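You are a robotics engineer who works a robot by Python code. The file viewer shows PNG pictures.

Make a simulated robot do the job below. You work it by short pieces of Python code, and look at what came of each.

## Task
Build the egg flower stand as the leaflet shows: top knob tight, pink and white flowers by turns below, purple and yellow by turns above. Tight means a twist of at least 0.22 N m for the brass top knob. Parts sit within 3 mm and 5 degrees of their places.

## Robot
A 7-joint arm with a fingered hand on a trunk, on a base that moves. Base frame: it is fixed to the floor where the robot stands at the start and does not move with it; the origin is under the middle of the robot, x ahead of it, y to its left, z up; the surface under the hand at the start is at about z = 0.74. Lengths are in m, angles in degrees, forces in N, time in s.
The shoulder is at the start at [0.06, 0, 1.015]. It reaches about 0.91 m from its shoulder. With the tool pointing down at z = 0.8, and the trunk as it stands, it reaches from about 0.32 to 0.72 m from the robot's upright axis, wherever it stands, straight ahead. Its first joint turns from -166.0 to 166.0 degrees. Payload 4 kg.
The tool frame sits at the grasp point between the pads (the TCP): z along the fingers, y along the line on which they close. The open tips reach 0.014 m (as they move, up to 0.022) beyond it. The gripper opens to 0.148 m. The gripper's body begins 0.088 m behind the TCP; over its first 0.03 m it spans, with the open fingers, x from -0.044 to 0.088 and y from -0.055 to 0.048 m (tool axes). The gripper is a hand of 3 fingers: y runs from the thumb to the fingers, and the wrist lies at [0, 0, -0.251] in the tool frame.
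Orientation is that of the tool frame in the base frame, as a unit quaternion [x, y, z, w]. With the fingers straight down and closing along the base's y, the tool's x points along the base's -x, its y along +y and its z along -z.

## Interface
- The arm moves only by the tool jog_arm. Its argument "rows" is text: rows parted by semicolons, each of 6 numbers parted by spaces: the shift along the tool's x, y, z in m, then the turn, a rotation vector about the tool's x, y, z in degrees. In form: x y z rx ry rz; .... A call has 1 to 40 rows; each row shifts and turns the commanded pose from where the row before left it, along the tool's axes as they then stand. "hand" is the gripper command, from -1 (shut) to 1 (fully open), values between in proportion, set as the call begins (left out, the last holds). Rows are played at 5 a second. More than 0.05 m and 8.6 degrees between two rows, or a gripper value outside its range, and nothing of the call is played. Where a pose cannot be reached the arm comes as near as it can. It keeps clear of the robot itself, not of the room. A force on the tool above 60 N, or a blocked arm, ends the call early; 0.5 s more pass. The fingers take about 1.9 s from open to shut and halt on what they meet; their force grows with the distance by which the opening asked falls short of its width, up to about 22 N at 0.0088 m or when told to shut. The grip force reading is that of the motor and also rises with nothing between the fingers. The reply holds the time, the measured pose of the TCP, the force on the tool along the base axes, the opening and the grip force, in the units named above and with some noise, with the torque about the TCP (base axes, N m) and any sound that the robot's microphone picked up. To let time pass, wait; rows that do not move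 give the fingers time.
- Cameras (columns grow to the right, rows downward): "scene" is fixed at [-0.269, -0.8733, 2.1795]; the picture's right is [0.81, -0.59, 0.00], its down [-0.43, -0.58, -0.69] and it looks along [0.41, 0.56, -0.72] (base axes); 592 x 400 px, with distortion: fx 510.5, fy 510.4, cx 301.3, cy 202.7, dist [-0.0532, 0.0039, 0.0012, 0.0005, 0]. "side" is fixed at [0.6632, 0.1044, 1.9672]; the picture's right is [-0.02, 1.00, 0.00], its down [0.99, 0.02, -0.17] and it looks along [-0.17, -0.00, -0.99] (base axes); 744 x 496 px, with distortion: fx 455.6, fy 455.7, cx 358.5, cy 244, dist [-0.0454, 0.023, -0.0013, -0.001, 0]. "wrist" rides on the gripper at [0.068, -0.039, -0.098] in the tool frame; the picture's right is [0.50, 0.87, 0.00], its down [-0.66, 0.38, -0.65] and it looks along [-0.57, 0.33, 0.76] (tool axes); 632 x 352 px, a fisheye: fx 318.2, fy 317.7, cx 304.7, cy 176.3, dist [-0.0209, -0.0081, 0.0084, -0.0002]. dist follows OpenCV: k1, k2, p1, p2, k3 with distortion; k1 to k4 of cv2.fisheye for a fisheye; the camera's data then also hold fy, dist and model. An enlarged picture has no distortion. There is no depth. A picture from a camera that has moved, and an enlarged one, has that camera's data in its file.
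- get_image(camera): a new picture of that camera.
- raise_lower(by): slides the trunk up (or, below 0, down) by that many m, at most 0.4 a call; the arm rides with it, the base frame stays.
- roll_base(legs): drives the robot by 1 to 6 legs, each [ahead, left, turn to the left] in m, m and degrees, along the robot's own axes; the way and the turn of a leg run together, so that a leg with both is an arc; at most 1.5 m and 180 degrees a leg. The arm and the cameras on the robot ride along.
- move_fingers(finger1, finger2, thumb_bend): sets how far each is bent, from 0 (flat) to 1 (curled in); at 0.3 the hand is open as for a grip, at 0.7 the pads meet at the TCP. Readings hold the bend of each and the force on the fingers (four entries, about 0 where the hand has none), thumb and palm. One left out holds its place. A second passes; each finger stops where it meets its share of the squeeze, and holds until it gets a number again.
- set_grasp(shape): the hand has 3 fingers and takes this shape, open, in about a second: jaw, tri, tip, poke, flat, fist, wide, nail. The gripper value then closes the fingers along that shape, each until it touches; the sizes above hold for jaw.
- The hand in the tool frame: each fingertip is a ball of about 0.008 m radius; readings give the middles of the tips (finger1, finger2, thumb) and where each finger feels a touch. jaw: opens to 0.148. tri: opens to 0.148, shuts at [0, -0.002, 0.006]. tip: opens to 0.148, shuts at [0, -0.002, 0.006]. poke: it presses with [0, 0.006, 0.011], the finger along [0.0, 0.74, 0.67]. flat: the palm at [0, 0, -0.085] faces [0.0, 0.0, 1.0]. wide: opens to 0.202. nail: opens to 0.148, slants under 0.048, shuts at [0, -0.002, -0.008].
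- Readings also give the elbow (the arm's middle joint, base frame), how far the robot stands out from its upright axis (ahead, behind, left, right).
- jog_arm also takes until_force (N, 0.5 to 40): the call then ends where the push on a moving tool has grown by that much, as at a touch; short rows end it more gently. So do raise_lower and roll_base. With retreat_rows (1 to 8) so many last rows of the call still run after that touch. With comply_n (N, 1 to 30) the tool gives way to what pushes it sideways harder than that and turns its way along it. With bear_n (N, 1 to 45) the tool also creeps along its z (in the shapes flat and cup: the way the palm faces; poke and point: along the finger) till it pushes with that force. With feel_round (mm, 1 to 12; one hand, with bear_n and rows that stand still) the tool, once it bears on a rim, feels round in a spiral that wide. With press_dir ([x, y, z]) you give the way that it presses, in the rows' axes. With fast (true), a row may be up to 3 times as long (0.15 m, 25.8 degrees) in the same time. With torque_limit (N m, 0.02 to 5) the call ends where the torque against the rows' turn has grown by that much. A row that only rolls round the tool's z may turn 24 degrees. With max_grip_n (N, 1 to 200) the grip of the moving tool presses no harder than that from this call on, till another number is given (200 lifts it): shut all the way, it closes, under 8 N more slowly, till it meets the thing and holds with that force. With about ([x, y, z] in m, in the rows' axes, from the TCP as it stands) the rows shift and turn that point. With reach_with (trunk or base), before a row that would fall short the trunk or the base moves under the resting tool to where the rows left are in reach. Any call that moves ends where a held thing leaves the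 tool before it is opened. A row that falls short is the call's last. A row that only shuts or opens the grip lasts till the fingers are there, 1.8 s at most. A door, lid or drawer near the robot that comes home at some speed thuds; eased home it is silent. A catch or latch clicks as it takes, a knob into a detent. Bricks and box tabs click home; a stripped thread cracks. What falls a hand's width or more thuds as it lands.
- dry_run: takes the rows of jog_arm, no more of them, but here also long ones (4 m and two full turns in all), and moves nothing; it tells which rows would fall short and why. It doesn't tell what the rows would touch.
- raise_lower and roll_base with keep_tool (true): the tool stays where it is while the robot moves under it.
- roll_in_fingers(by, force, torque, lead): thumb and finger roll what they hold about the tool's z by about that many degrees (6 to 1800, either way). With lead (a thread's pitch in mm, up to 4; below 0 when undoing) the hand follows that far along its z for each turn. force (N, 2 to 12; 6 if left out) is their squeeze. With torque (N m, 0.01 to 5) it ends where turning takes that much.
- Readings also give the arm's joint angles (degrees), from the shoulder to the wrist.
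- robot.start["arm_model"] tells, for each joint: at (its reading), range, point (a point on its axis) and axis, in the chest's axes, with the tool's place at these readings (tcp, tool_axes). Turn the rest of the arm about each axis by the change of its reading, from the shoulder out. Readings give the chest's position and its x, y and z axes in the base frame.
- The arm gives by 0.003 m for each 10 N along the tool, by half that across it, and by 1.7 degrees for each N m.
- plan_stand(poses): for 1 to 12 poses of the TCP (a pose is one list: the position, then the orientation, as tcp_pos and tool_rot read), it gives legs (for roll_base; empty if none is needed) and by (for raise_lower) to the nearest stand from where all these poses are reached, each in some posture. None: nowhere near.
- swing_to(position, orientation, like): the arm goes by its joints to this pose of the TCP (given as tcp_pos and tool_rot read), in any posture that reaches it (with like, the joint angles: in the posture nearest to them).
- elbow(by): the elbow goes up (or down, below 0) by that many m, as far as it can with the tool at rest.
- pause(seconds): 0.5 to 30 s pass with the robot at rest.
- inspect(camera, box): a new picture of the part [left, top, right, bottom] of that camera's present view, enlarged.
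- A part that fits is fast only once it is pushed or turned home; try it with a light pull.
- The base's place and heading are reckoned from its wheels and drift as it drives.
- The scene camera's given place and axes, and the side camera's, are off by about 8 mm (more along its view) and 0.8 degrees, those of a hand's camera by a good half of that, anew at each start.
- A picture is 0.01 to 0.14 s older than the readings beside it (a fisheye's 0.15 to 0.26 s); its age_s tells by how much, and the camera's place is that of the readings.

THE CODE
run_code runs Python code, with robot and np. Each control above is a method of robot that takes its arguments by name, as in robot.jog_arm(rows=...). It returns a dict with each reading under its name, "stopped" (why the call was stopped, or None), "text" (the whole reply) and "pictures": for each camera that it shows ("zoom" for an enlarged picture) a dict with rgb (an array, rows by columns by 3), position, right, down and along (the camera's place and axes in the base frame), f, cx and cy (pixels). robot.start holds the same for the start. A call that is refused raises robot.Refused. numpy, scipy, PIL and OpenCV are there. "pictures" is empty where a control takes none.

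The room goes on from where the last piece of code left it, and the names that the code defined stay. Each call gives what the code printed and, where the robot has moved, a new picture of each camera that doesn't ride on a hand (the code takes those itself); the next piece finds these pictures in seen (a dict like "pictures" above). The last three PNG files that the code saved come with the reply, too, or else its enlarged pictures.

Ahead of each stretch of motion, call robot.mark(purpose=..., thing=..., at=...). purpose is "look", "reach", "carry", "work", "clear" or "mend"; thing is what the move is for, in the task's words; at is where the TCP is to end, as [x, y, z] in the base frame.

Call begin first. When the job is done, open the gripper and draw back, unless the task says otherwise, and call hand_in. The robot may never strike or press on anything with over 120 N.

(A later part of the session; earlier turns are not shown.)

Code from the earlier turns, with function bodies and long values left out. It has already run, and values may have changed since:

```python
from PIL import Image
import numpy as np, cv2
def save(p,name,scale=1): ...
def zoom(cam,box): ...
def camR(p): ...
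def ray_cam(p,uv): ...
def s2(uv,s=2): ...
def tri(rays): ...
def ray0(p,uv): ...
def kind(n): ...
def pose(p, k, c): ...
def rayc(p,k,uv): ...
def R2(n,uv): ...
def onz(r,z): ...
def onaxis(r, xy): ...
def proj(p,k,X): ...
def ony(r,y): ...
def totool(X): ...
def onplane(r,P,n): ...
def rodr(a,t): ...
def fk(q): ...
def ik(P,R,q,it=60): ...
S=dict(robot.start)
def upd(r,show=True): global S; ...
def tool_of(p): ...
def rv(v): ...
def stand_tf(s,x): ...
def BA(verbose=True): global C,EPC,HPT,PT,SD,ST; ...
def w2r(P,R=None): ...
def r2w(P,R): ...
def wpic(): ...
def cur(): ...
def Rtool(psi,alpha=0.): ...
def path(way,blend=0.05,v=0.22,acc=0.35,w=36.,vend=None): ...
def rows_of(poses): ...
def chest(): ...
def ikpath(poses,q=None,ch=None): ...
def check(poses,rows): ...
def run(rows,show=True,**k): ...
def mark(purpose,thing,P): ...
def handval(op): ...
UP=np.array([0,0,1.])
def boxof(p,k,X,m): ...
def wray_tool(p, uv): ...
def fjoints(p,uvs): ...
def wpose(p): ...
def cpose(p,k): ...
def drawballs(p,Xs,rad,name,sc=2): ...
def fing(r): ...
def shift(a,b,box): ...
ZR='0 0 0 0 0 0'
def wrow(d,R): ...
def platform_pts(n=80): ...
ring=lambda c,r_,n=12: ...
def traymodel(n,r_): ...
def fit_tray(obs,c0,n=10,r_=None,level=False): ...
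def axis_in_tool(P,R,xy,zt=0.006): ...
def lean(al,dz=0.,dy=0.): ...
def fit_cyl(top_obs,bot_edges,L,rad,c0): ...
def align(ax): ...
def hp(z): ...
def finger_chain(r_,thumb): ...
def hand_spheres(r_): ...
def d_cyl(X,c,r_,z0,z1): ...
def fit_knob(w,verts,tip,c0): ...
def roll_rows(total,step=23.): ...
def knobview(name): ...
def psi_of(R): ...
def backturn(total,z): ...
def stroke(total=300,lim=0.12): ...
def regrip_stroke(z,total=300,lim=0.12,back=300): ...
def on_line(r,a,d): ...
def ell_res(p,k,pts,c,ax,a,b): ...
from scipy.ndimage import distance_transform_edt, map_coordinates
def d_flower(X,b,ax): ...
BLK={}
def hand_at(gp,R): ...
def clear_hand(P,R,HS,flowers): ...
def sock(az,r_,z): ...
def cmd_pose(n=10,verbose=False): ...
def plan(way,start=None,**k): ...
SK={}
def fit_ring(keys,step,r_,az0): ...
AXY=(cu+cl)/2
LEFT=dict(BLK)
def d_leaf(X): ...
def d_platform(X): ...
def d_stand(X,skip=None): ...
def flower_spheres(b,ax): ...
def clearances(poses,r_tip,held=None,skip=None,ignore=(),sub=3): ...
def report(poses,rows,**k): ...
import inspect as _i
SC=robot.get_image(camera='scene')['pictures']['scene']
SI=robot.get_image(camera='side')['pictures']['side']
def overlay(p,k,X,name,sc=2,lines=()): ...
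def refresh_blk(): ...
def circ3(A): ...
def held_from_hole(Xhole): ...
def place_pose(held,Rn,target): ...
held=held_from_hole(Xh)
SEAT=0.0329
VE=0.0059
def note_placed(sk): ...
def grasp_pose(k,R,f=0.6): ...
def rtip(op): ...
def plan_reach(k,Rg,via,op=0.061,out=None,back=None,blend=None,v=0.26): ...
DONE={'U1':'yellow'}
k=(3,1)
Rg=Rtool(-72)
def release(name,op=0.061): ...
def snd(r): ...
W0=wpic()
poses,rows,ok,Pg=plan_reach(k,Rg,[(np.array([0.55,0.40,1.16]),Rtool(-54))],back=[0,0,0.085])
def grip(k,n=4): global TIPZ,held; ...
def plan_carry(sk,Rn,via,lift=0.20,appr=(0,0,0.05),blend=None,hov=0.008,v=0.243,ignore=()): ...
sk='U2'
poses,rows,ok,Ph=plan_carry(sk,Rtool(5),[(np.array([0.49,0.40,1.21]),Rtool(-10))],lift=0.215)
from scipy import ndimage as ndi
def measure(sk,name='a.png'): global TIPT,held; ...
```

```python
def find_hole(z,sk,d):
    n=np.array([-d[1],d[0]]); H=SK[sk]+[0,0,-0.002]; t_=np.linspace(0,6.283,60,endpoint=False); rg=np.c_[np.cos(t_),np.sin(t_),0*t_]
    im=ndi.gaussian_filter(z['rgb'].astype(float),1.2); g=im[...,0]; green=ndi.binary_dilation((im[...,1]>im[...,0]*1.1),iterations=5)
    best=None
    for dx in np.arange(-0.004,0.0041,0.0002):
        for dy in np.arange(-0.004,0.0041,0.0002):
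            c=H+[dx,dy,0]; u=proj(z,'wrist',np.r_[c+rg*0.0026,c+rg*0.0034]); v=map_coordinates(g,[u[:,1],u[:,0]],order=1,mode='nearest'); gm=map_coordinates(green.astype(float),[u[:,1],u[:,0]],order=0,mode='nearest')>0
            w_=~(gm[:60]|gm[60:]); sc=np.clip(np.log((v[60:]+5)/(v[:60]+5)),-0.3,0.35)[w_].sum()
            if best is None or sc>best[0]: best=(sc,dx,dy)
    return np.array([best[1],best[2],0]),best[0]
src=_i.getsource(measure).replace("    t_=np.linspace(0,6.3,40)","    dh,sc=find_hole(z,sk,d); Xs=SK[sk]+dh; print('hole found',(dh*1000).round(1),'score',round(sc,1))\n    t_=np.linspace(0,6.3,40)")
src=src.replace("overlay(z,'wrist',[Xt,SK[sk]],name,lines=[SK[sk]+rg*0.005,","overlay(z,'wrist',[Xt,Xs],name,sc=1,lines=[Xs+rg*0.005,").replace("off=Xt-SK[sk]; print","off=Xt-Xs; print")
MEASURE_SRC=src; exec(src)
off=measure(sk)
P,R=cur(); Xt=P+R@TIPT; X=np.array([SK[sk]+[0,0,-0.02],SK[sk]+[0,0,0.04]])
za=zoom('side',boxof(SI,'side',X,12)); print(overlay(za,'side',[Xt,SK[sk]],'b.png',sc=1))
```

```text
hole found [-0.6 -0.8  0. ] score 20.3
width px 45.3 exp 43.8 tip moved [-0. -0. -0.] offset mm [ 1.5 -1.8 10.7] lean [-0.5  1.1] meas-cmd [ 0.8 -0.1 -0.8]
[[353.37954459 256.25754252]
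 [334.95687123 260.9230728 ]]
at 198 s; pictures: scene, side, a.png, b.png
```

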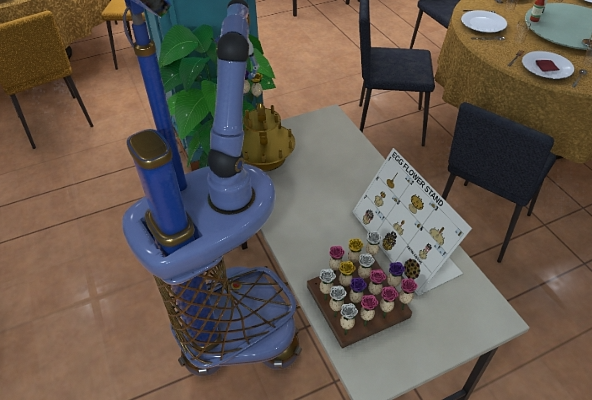

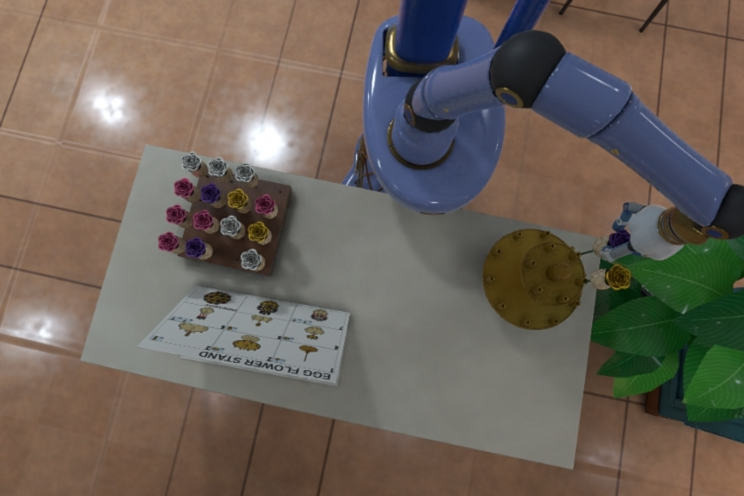

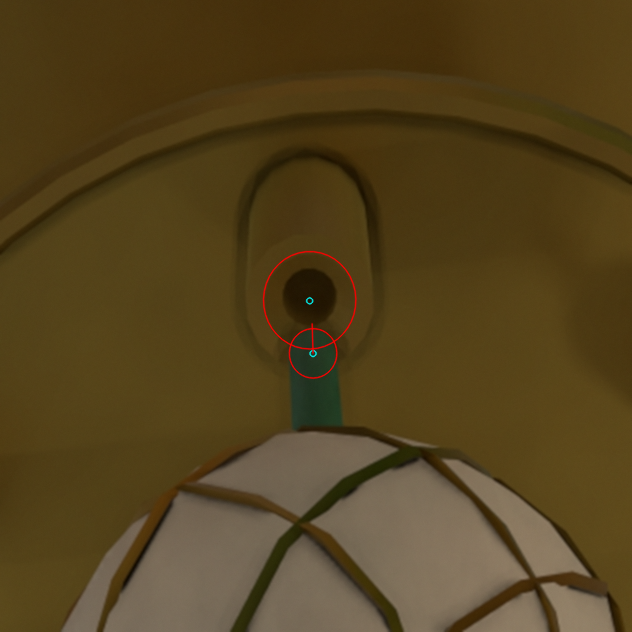

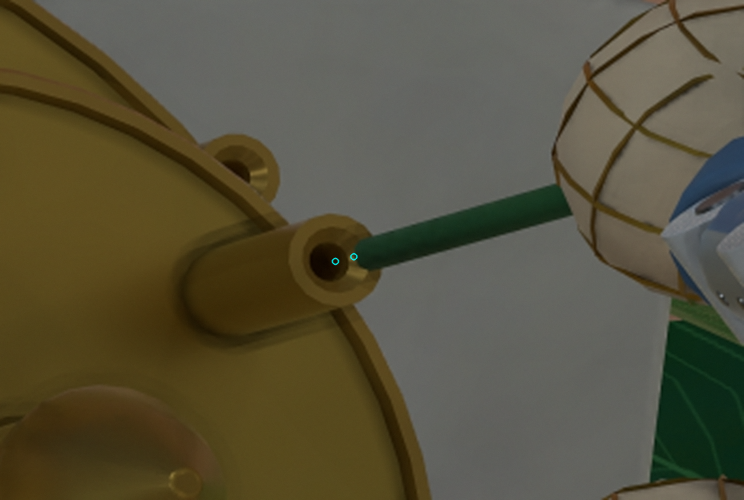

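```python
W=wpic(); o,_=cpose(W,'wrist'); dW=(Xt-o)/np.linalg.norm(Xt-o)
Xt2,e=tri([(o,dW),rayc(za,'side',(371,252.5))]); print(Xt2,np.array(e)*1000,'tool',R.T@(Xt2-P),'off',(Xt2-SK[sk]-[-0.0006,-0.0008,0])*1000)
print('socket by side',(onz(rayc(za,'side',(335,259.5)),SK[sk][2])-SK[sk])*1000)
X=np.array([SK[sk]+[0,0,-0.03],SK[sk]+[0,0,0.12]]); zb=zoom('scene',boxof(SC,'scene',X,12)); print(overlay(zb,'scene',[Xt2,SK[sk]],'b.png',sc=2))
```

```text
[0.49856272 0.5945048  0.98580878] [0.26692836 0.26692836] tool [-0.00463521  0.0019062   0.15443812] off [ 1.21189956 -0.87666066 13.9336556 ]
socket by side [-0.21455042  0.01963695  0.        ]
[[608.46885074 501.33467399]
 [607.83204531 540.23564809]]
at 198 s; pictures: b.png
```

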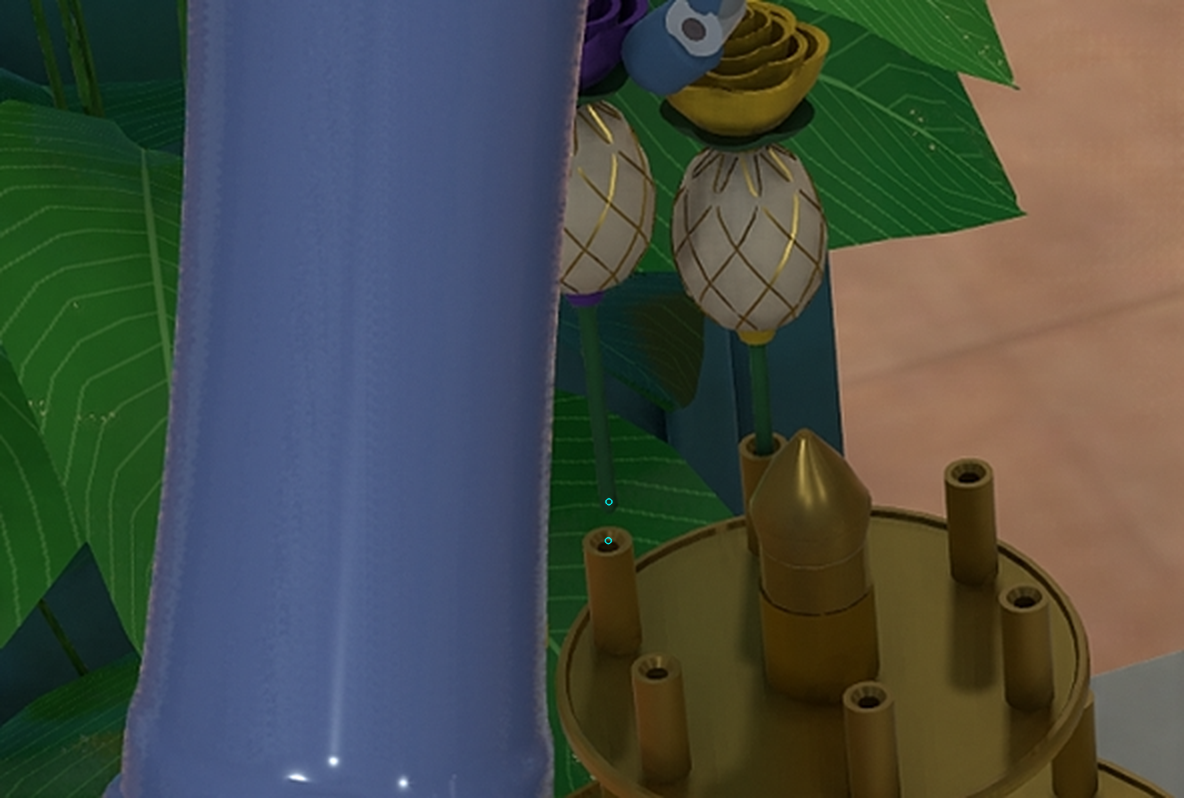

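```python
def insert(name,sk,off,uf=3.0,gain=0.85):
    Pc,Rc=cmd_pose(); P,R=cur(); tot=off[2]+SEAT; c=-gain*np.r_[off[:2],0]
    rows=[wrow(c*0.7+[0,0,-0.003],Rc),wrow(c*0.3+[0,0,-0.004],Rc)]; left=tot-0.007-0.004
    n=int(np.ceil(left/0.005)); rows+=[wrow([0,0,-left/n],Rc)]*n+[wrow([0,0,-0.003],Rc)]*3
    mark('carry',name,P+c+[0,0,-tot]); r=run(rows,show=False,until_force=uf)
    P2,R2_=cur(); d=P2+R2_@TIPT-SK[sk]; print('t',r['time'],r['stopped'],'| F',r['ft_force'],'tip centre vs socket top mm',(d*1000).round(1),r['finger forces'],snd(r))
    return d
TIPT=R.T@(Xt2-P); off=Xt2-SK[sk]-[-0.0006,-0.0008,0]
d=insert('purple flower',sk,off)
X=np.array([SK[sk]+[0,0,-0.03],SK[sk]+[0,0,0.12]]); zb=zoom('scene',boxof(SC,'scene',X,12)); save(zb,'b.png',2)
```

```text
t 201.5 stopped in row 13: the force on the tool changed by as much as was asked; the commanded pose now lies on the row's line, as far along as the tool got | F [0.1, 0.6, -1.4] tip centre vs socket top mm [ -1.2   0.9 -30.9] [5.0, 6.0, 0.0, 0.0, 6.8, 0.0] []
at 202 s; pictures: scene, side, b.png
```

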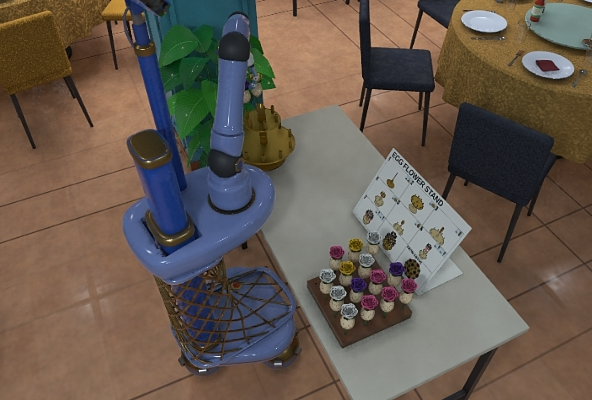

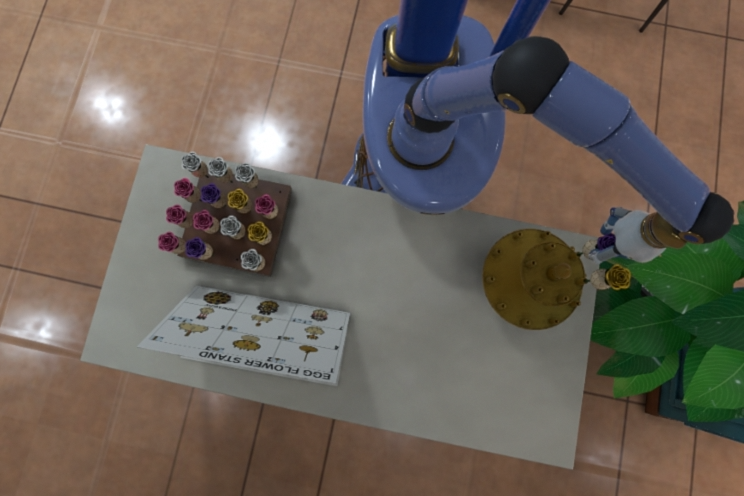

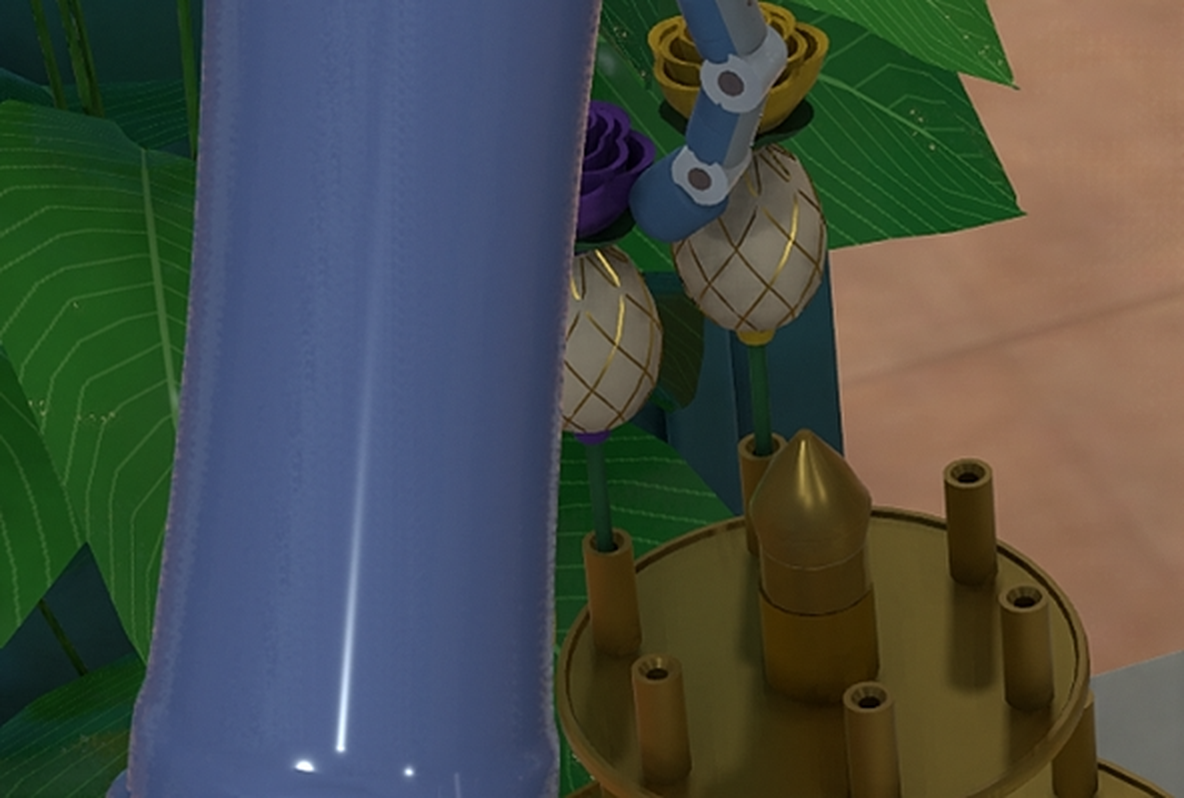

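```python
def yaw_table(k,alpha=0.,op=0.061,step=6,Rf=None,rng=(-240,120)):
    H=hand_spheres(rtip(op)); H[H[:,3]<0.0096,3]-=0.0005; out=[]
    fl=[v for kk,v in LEFT.items() if kk!=k and np.linalg.norm(v[0][:2]-BLK[k][0][:2])<0.22]
    for ps in range(rng[0],rng[1],step):
        R=(Rf or Rtool)(ps,alpha); P=grasp_pose(k,R); X=P+H[:,:3]@R.T
        out.append((ps,round(1000*min(clear_hand(P,R,H,fl),(d_leaf(X)-H[:,3]).min()),1)))
    return out
note_placed('U2'); DONE['U2']='purple'
print([(a,float(b)) for a,b in yaw_table((3,2)) if b>4])
k=(3,2); Rg=Rtool(36)
poses,rows,ok,Pg=plan_reach(k,Rg,[(np.array([0.505,0.40,1.16]),Rtool(10))],back=[0,0,0.085])
```

```text
[(-216, 6.9), (-210, 11.4), (-204, 12.9), (-198, 9.6), (-192, 5.2), (-96, 6.9), (-90, 11.4), (-84, 12.9), (-78, 9.6), (-72, 5.2), (18, 4.7), (24, 8.4), (30, 12.4), (36, 14.9), (42, 10.8), (48, 7.0)]
{'U2': (3.3, 1, 'hand'), (3, 2): (4.0, 27, 'hand'), (3, 3): (14.9, 27, 'hand'), (2, 2): (16.5, 27, 'hand'), 'U1': (17.3, 1, 'hand'), (2, 3): (20.3, 27, 'hand'), (2, 1): (23.5, 27, 'hand')}
27 rows; every row is in reach
j7 [ 49. -50. -98.] ik 0.0002
at 202 s; pictures: scene, side
```

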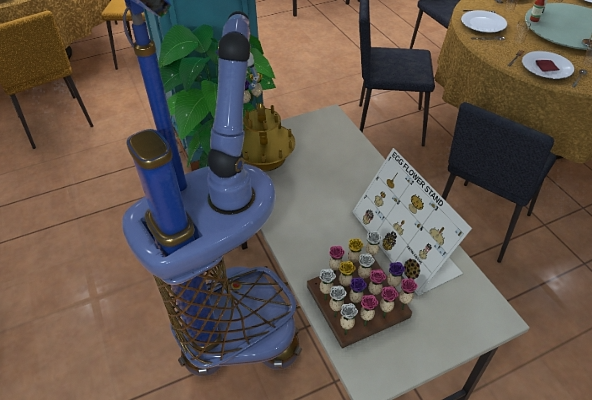

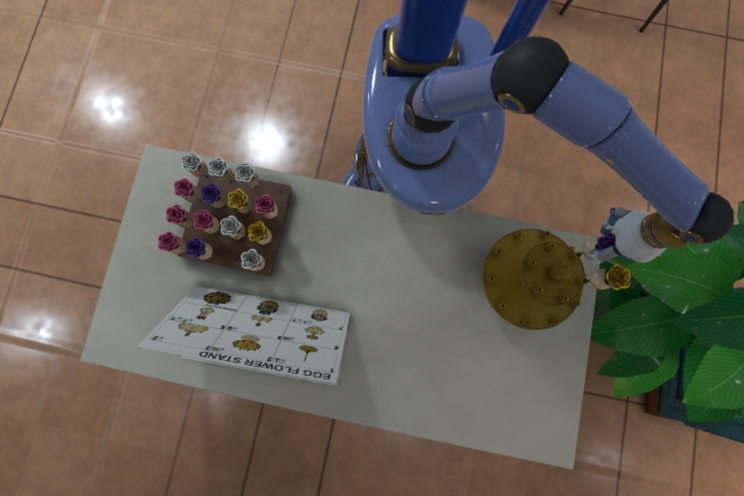

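```python
def go_pick(prev,name,k,rows,Pg,op=0.061):
    r=release(prev,op)
    assert r['opening']>op-0.004
    mark('reach',name,Pg); r=run(rows+[ZR],show=False); P,R=cur(); err=(P-Pg)*1000
    print('t',r['time'],r['stopped'],'F',r['ft_force'],r['finger forces'],snd(r),'q',r['joint angles'],'err mm',err.round(1))
    save(wpic(),'w.png',1)
    return r['stopped'] is None and np.abs(err).max()<3.5 and max(r['finger forces'])<0.6
if ok and go_pick('purple flower','purple flower',k,rows,Pg):
    r=grip(k,3); save(wpic(),'w2.png',1)
    sk='U0'; print(SK[sk])
    poses,rows,ok,Ph=plan_carry(sk,Rtool(125),[(np.array([0.60,0.36,1.20]),Rtool(105))],lift=0.205,hov=0.006)
    print(np.round([p[0] for p in poses],3)[::2])
```

```text
released: open 0.0612 [0.0, 0.0, 0.1, 0.0, 0.1, 0.0] None ['mean force: [0.03, -0.05, 0.0]']
t 209.0 None F [-0.3, 1.3, 0.0] [0.0, 0.1, 0.1, 0.1, 0.0, 0.0] [] q [52.8, 55.0, -19.1, 65.1, 17.4, 62.7, -108.7] err mm [-1.8 -1.1  2.3]
t 210.7 open 0.0413 grip 7.8 [6.1, 7.0, 0.0, 0.0, 6.7, 0.0] touch [[0.0206, 0.012, 0.0039], [-0.0208, 0.0118, 0.0041], [-0.0011, -0.0211, 0.0052]] ['mean force: [0.1, 0.13, 0.07]']
held [-0.0002  0.      0.1649] [ 0.006  0.012 -1.   ] tips r 0.0279 [0.0008 0.002 ]
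[0.5965174  0.56298741 0.97187513]
{'U1': (13.6, 28, 'held'), (3, 3): (17.4, 1, 'hand'), (2, 2): (17.8, 1, 'held'), (2, 3): (28.4, 1, 'hand'), (2, 1): (29.3, 1, 'hand')}
30 rows; every row is in reach
j7 [-102. -102.  -84.] ik 0.0002
[[ 0.49  -0.284  0.908]
 [ 0.49  -0.284  0.928]
 [ 0.49  -0.283  0.969]
 [ 0.49  -0.283  1.053]
 [ 0.493 -0.266  1.111]
 [ 0.507 -0.189  1.126]
 [ 0.522 -0.095  1.139]
 [ 0.538 -0.002  1.151]
 [ 0.554  0.091  1.164]
 [ 0.57   0.185  1.176]
 [ 0.586  0.278  1.189]
 [ 0.596  0.373  1.195]
 [ 0.599  0.468  1.194]
 [ 0.598  0.541  1.189]
 [ 0.598  0.562  1.156]
 [ 0.598  0.562  1.139]]
at 211 s; pictures: scene, side, w.png, w2.png
```

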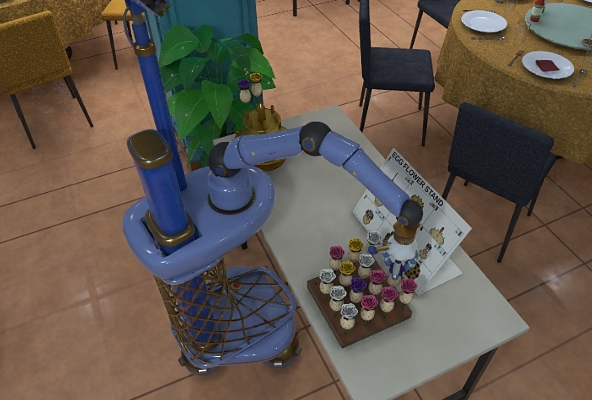

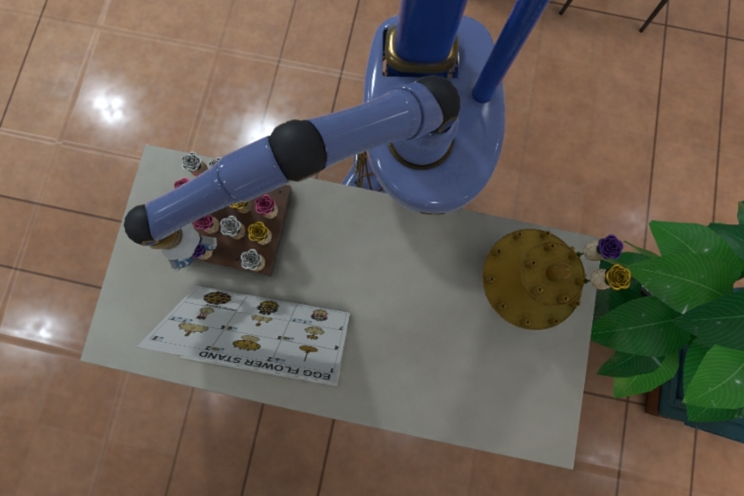

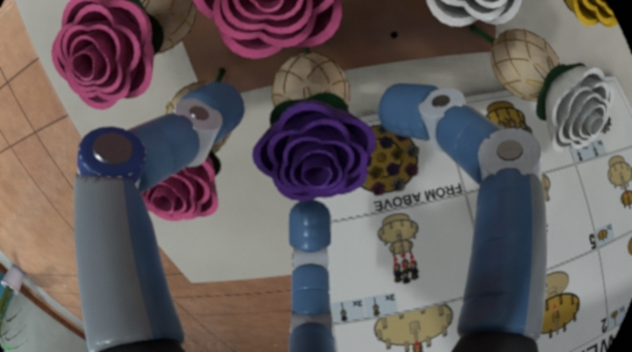

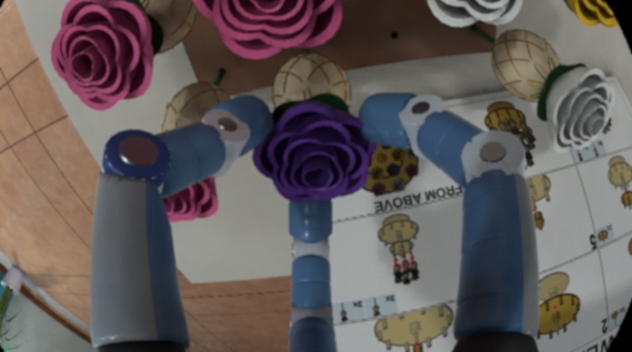

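```python
def stem_tip(z,kd,X,aw):
    im=z['rgb'].astype(float); m=(im[...,1]>im[...,0]*1.2+3)&(im[...,1]>im[...,2]*1.05); m=ndi.binary_opening(m,iterations=2)
    u=proj(z,kd,np.array([X,X+aw*0.012])); d=(u[1]-u[0])/np.linalg.norm(u[1]-u[0]); n=np.array([-d[1],d[0]])
    o,_=cpose(z,kd); rp=0.0025*z['f']/np.linalg.norm(X-o)
    yy,xx=np.mgrid[:m.shape[0],:m.shape[1]]; V=np.stack([xx,yy],-1)-u[0]; m&=(np.abs(V@n)<rp*4.5)&(V@d>-rp*5)
    lab,N=ndi.label(m); best=None
    for i in range(1,N+1):
        yx=np.argwhere(lab==i)[:,::-1]
        if len(yx)<rp*rp*3: continue
        dd=np.linalg.norm(yx-u[1],axis=1).min()
        if best is None or dd<best[0]: best=(dd,yx)
    if best is None: return None,d
    yx=best[1]; s=yx@d; s0=np.sort(s)[3]; sel=(s>s0+rp*0.9)&(s<s0+rp*2); t=yx[sel]@n
    if len(t)==0 or abs((t.max()-t.min())/(2*rp)-1)>0.25: return None,d
    return d*(s0+rp*0.97)+n*(t.min()+t.max())/2,d
def measure(sk):
    global held,TIPT
    W=wpic(); P,R=r2w(*tool_of(W)); e,a=held; tc=e+a*VE; X=P+R@tc; aw=R@a
    uv=proj(W,'wrist',np.array([X,SK[sk]])).mean(0); t0=max(0,uv[1]-25); z=zoom('wrist',[uv[0]-25,t0,uv[0]+25,t0+50])
    za=zoom('side',boxof(SI,'side',np.array([SK[sk]+[0,0,-0.02],SK[sk]+[0,0,0.04]]),12))
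    c,d=stem_tip(z,'wrist',X,aw); Xt=X; how='model'
    if c is not None: o,dr=rayc(z,'wrist',c); Xt=o+dr*((X-o)@aw)/(dr@aw); how='wrist'
    c2,_=stem_tip(za,'side',Xt,aw); dh,sc=find_hole(z,sk,d)
    if sc<7: dh=dh*0
    Xs=SK[sk]+dh
    if c is not None and c2 is not None:
        os_,ds=rayc(za,'side',c2); Xq,er=tri([(o,dr),(os_+dh,ds)]); ang=np.degrees(np.arccos(dr@ds))
        print('side tri: dz',round((Xq-Xt)[2]*1000,1),'res',round(er[0]*2000,1),'angle',round(ang))
        if ang>18 and er[0]<0.0008 and abs((Xq-Xt)[2])<0.007: Xt=o+dr*((Xq-o)@dr); how='wrist+side'
    TIPT=R.T@(Xt-P); g=e+a*((np.array([0,0,0.005])-e)@a); a2=(g-TIPT)/np.linalg.norm(g-TIPT); held=(TIPT-a2*VE,a2)
    t_=np.linspace(0,6.3,40); rg=np.c_[np.cos(t_),np.sin(t_),0*t_]
    overlay(z,'wrist',[Xt,Xs],'_a.png',sc=1,lines=[Xs+rg*0.005,Xt+rg*0.0025,[Xt,np.r_[Xt[:2],Xs[2]]]]); overlay(za,'side',[Xt-dh,SK[sk]],'_b.png',sc=1)
    A=Image.open('_a.png');B=Image.open('_b.png');Wd=Image.fromarray(W['rgb']); im=Image.new('RGB',(A.width+B.width,max(A.height,B.height+Wd.height))); im.paste(A,(0,0)); im.paste(B,(A.width,0)); im.paste(Wd,(A.width,B.height))
    os.remove('_a.png'); os.remove('_b.png'); im.save('m.png')
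    off=Xt-Xs; print(how,'hole',(dh*1000).round(1),'score',round(sc,1),'tip moved',((TIPT-tc)*1000).round(1),'tool',TIPT.round(4),'OFFSET mm',(off*1000).round(1),'lean',np.degrees((R@a2)[:2]).round(1),'meas-cmd',((P-cmd_pose()[0])*1000).round(1))
    return off
import os
def go_carry(name,sk,rows,Ph):
    mark('carry',name,Ph); r=run(rows+[ZR]*2,show=False); print('t',r['time'],r['stopped'],r['finger forces'],snd(r),'q',r['joint angles'])
    return measure(sk)
if ok: off=go_carry('purple flower',sk,rows,Ph)
```

```text
t 217.2 None [5.7, 6.8, 0.1, 0.1, 6.7, 0.0] ['mean force: [-0.04, 0.0, -0.93]'] q [-22.9, 25.2, 24.9, 76.1, -9.8, 81.2, -78.1]
side tri: dz 1.9 res 0.0 angle 13
wrist hole [-2.6  0.4  0. ] score 17.1 tip moved [-1.4 -0.1 -0. ] tool [-0.0015  0.      0.159 ] OFFSET mm [ 2.  -0.6  9.7] lean [-0.6 -0.2] meas-cmd [-2.  -0.8  1. ]
at 217 s; pictures: scene, side, m.png
```

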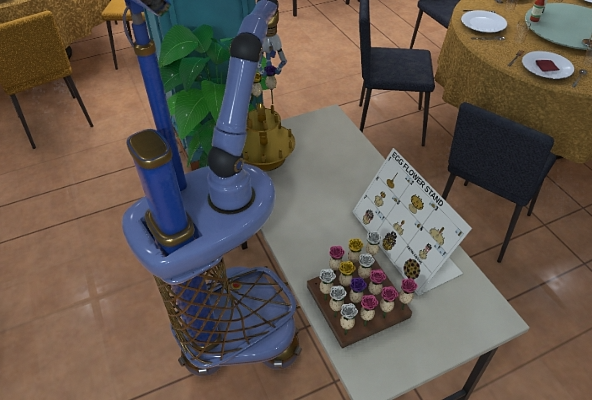

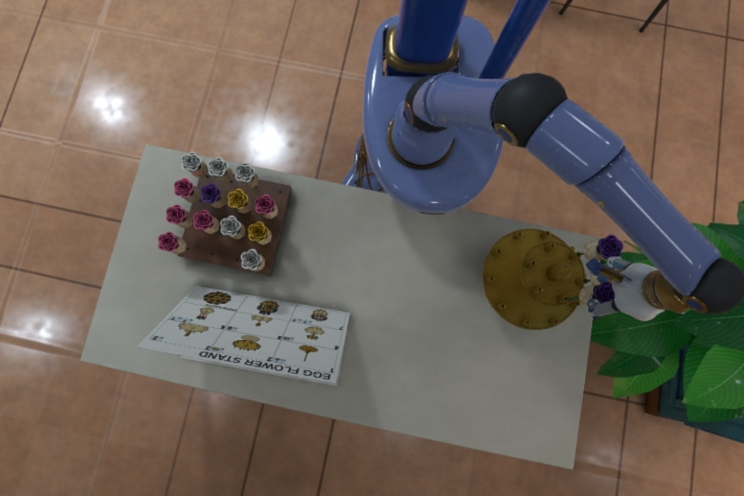

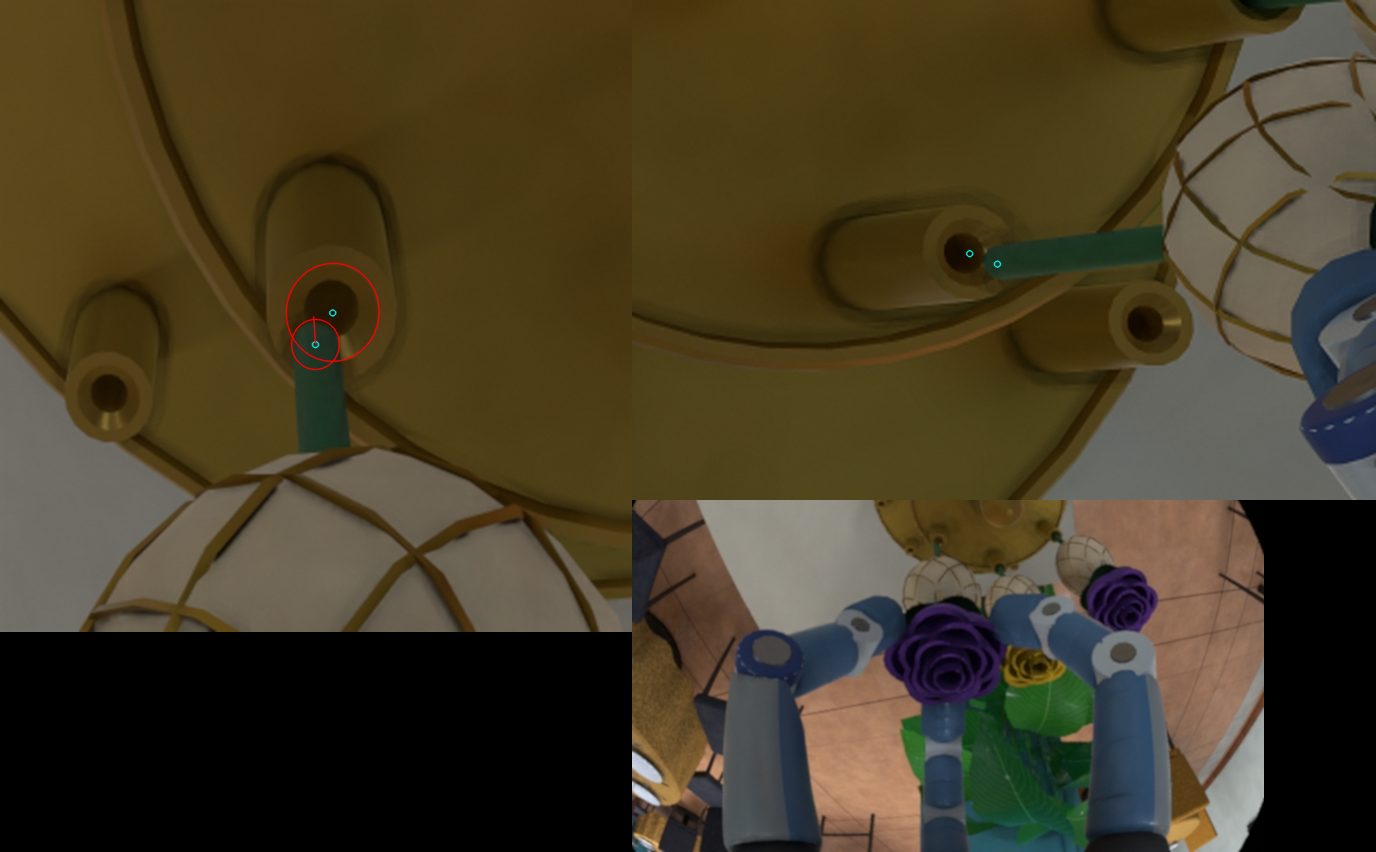

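```python
off=off+np.array([-0.0002,-0.0004,0.0015]); TIPT=TIPT+[0,0,-0.0015]
d=insert('purple flower',sk,off)
def shot(name='b.png'):
    X=np.array([np.r_[AXY,0.80]+[0.1,-0.1,0],np.r_[AXY,1.13]+[-0.1,0.1,0]]); save(zoom('scene',boxof(SC,'scene',X,8)),name,2)
shot()
if d[2]<-0.027:
    note_placed(sk); DONE[sk]='purple'
    k=(2,0); print([(a,float(b)) for a,b in yaw_table(k) if b>2])
```

```text
t 220.1 stopped in row 12: the force on the tool changed by as much as was asked; the commanded pose now lies on the row's line, as far along as the tool got | F [-1.1, -0.1, 0.3] tip centre vs socket top mm [ -0.6   1.7 -32.3] [6.1, 7.6, 0.1, 0.0, 7.3, 0.1] []
[(-222, 2.3), (-216, 4.6), (-102, 2.3), (-96, 2.2), (18, 4.3), (24, 2.2)]
at 220 s; pictures: scene, side, b.png
```

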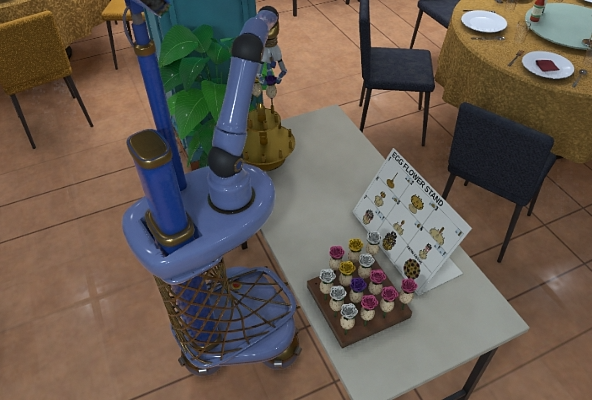

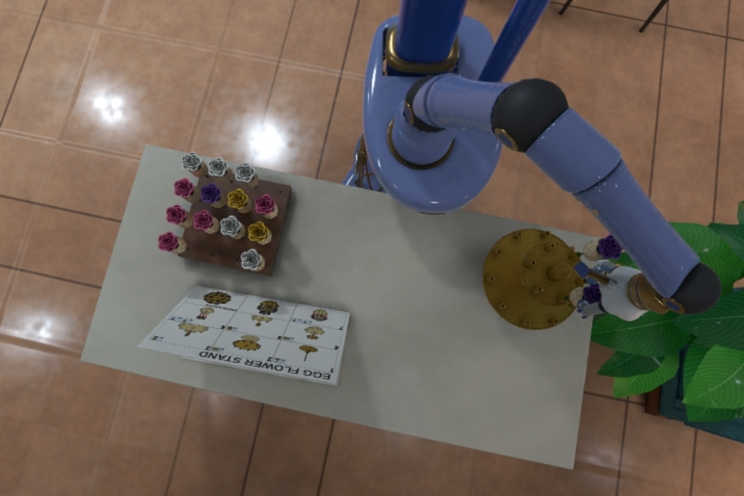

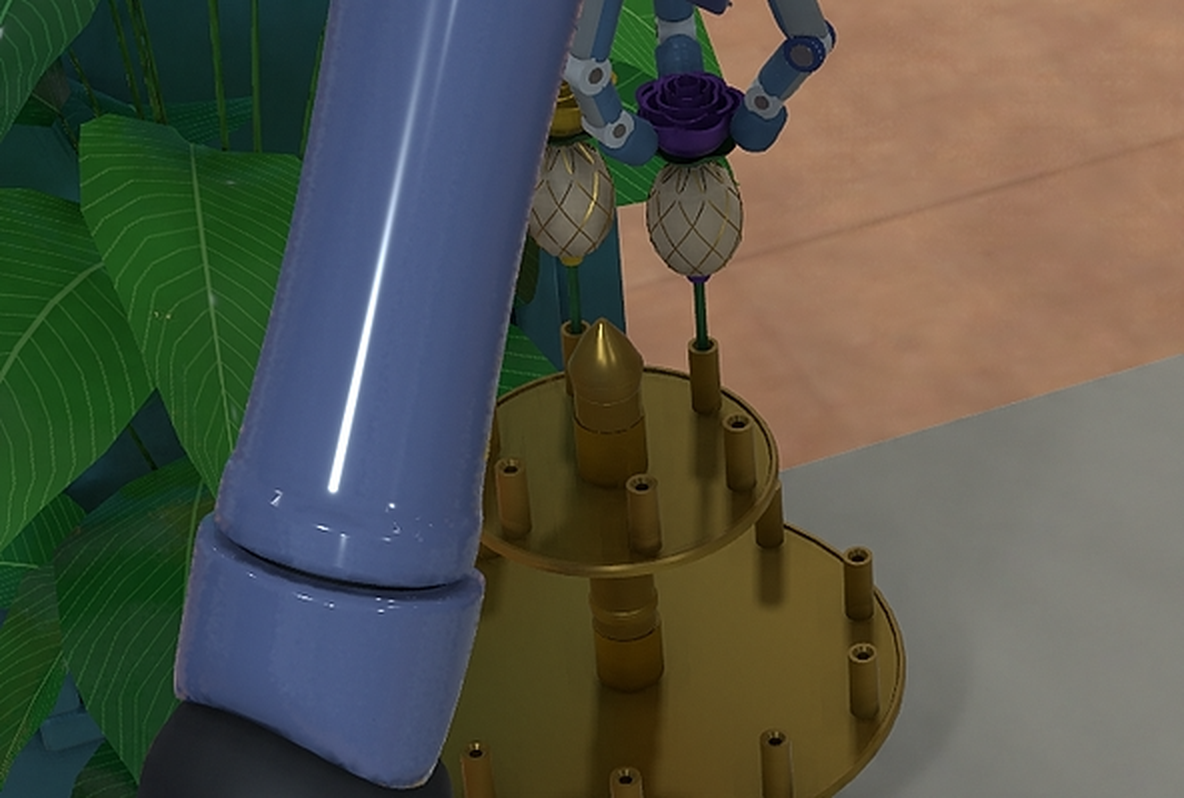

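```python
Rg=Rtool(19)
poses,rows,ok,Pg=plan_reach(k,Rg,[(np.array([0.575,0.37,1.15]),Rtool(98))],op=0.060,back=[0,0,0.09])
if ok and go_pick('purple flower','yellow flower',k,rows,Pg,op=0.060):
    r=grip(k,3); save(wpic(),'w2.png',1)
    sk='U3'; print(SK[sk])
    poses,rows,ok,Ph=plan_carry(sk,Rtool(68),[(np.array([0.475,0.33,1.19]),Rtool(56))],lift=0.17,hov=0.006,appr=(0,0,0.045))
    print(np.round([p[0] for p in poses],3)[::2]); shot()
```

```text
{(2, 0): (3.3, 24, 'hand'), 'U0': (3.8, 1, 'hand'), (1, 0): (5.1, 24, 'hand'), (3, 0): (5.7, 24, 'hand'), 'U1': (16.2, 1, 'hand'), (1, 1): (23.2, 24, 'hand'), (2, 1): (24.5, 24, 'hand')}
24 rows; every row is in reach
j7 [-81. -80. -80.] ik 0.0002
released: open 0.0596 [0.0, 0.0, 0.0, 0.0, 0.0, 0.1] None ['mean force: [-0.04, -0.03, 0.07]']
t 226.6 None F [0.0, -0.5, 0.6] [0.1, 0.1, 0.0, 0.0, 0.0, 0.1] [] q [42.7, 33.2, -20.3, 108.4, 16.5, 41.2, -91.6] err mm [-0.9  0.2 -0.4]
t 228.1 open 0.0424 grip 8.0 [6.3, 6.4, 0.0, 0.0, 6.6, 0.1] touch [[0.0199, 0.013, 0.0043], [-0.0198, 0.0123, 0.0035], [0.0014, -0.0202, 0.0033]] ['mean force: [0.05, -0.05, -0.01]']
held [ 0.0003 -0.0003  0.1626] [-0.002  0.015 -1.   ] tips r 0.0282 [0.     0.0021]
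[0.47878622 0.53927402 0.97187513]
{(1, 0): (10.1, 1, 'hand'), (3, 0): (10.3, 1, 'hand'), 'U2': (13.9, 24, 'held'), (2, 1): (20.3, 1, 'held')}
25 rows; every row is in reach
j7 [-85. -65. -19.] ik 0.0002
[[ 0.448 -0.136  0.909]
 [ 0.448 -0.136  0.929]
 [ 0.449 -0.136  0.973]
 [ 0.449 -0.134  1.052]
 [ 0.452 -0.087  1.09 ]
 [ 0.457  0.005  1.112]
 [ 0.462  0.098  1.135]
 [ 0.467  0.191  1.157]
 [ 0.472  0.285  1.176]
 [ 0.475  0.38   1.186]
 [ 0.477  0.472  1.185]
 [ 0.478  0.53   1.172]
 [ 0.478  0.537  1.143]]
at 228 s; pictures: scene, side, w.png, w2.png, b.png
```

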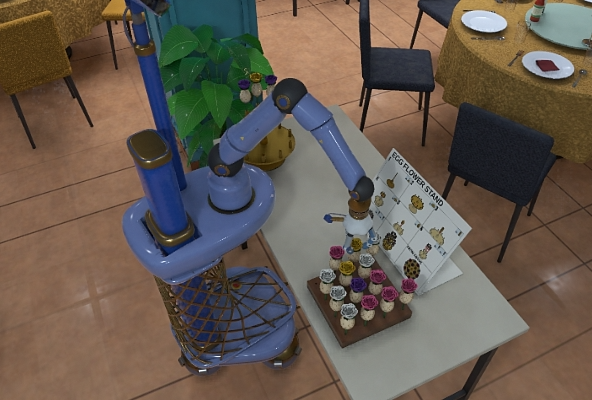

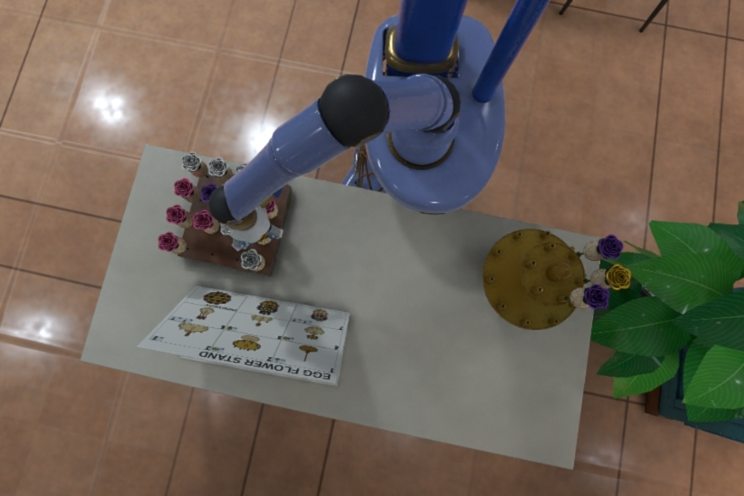

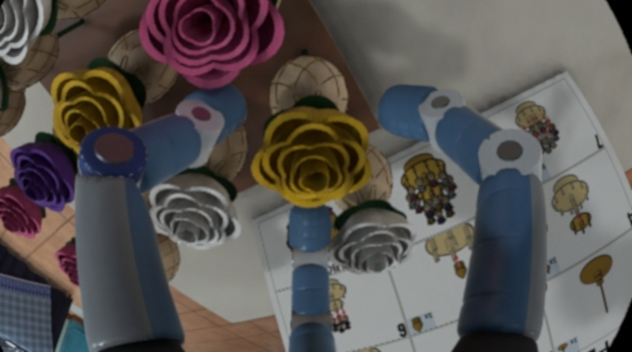

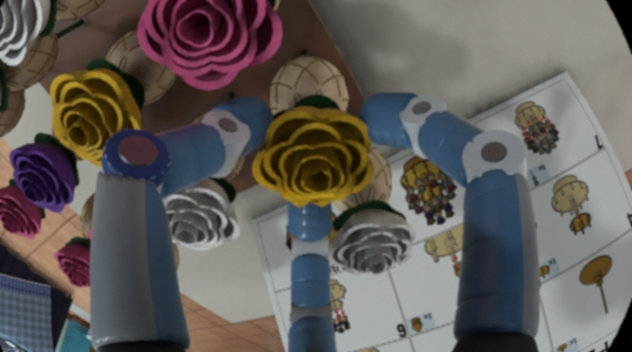

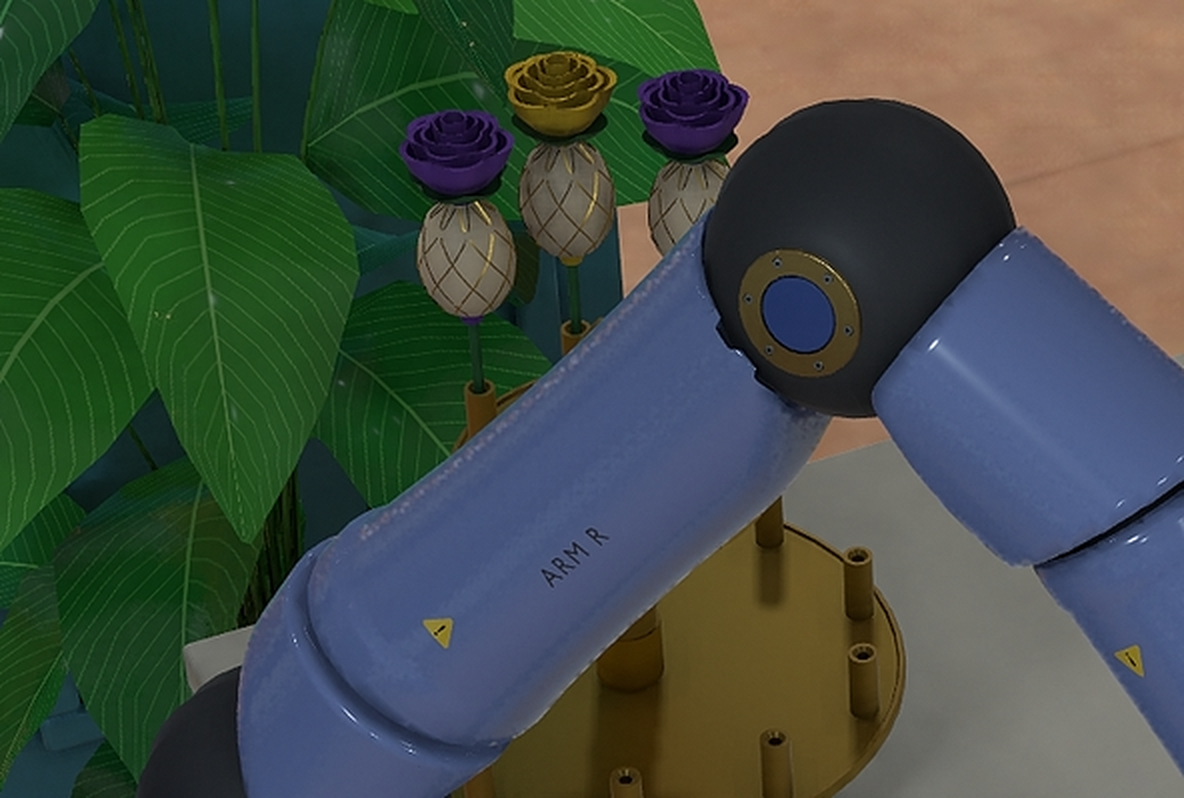

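```python
if ok: off=go_carry('yellow flower',sk,rows,Ph)
```

```text
t 233.6 None [6.9, 7.0, 0.0, 0.0, 4.6, 0.0] ['mean force: [0.19, -0.05, -1.05]'] q [-11.7, 6.2, 39.8, 102.0, -3.8, 72.5, -15.6]
side tri: dz 0.8 res 0.0 angle 33
wrist+side hole [-0.4  1.2  0. ] score 14.9 tip moved [-0.  -1.4 -0.8] tool [ 0.0003 -0.0016  0.1558] OFFSET mm [-1.6 -2.6 10.3] lean [0.4 0.4] meas-cmd [-0.1  0.5 -0.5]
at 234 s; pictures: scene, side, m.png
```

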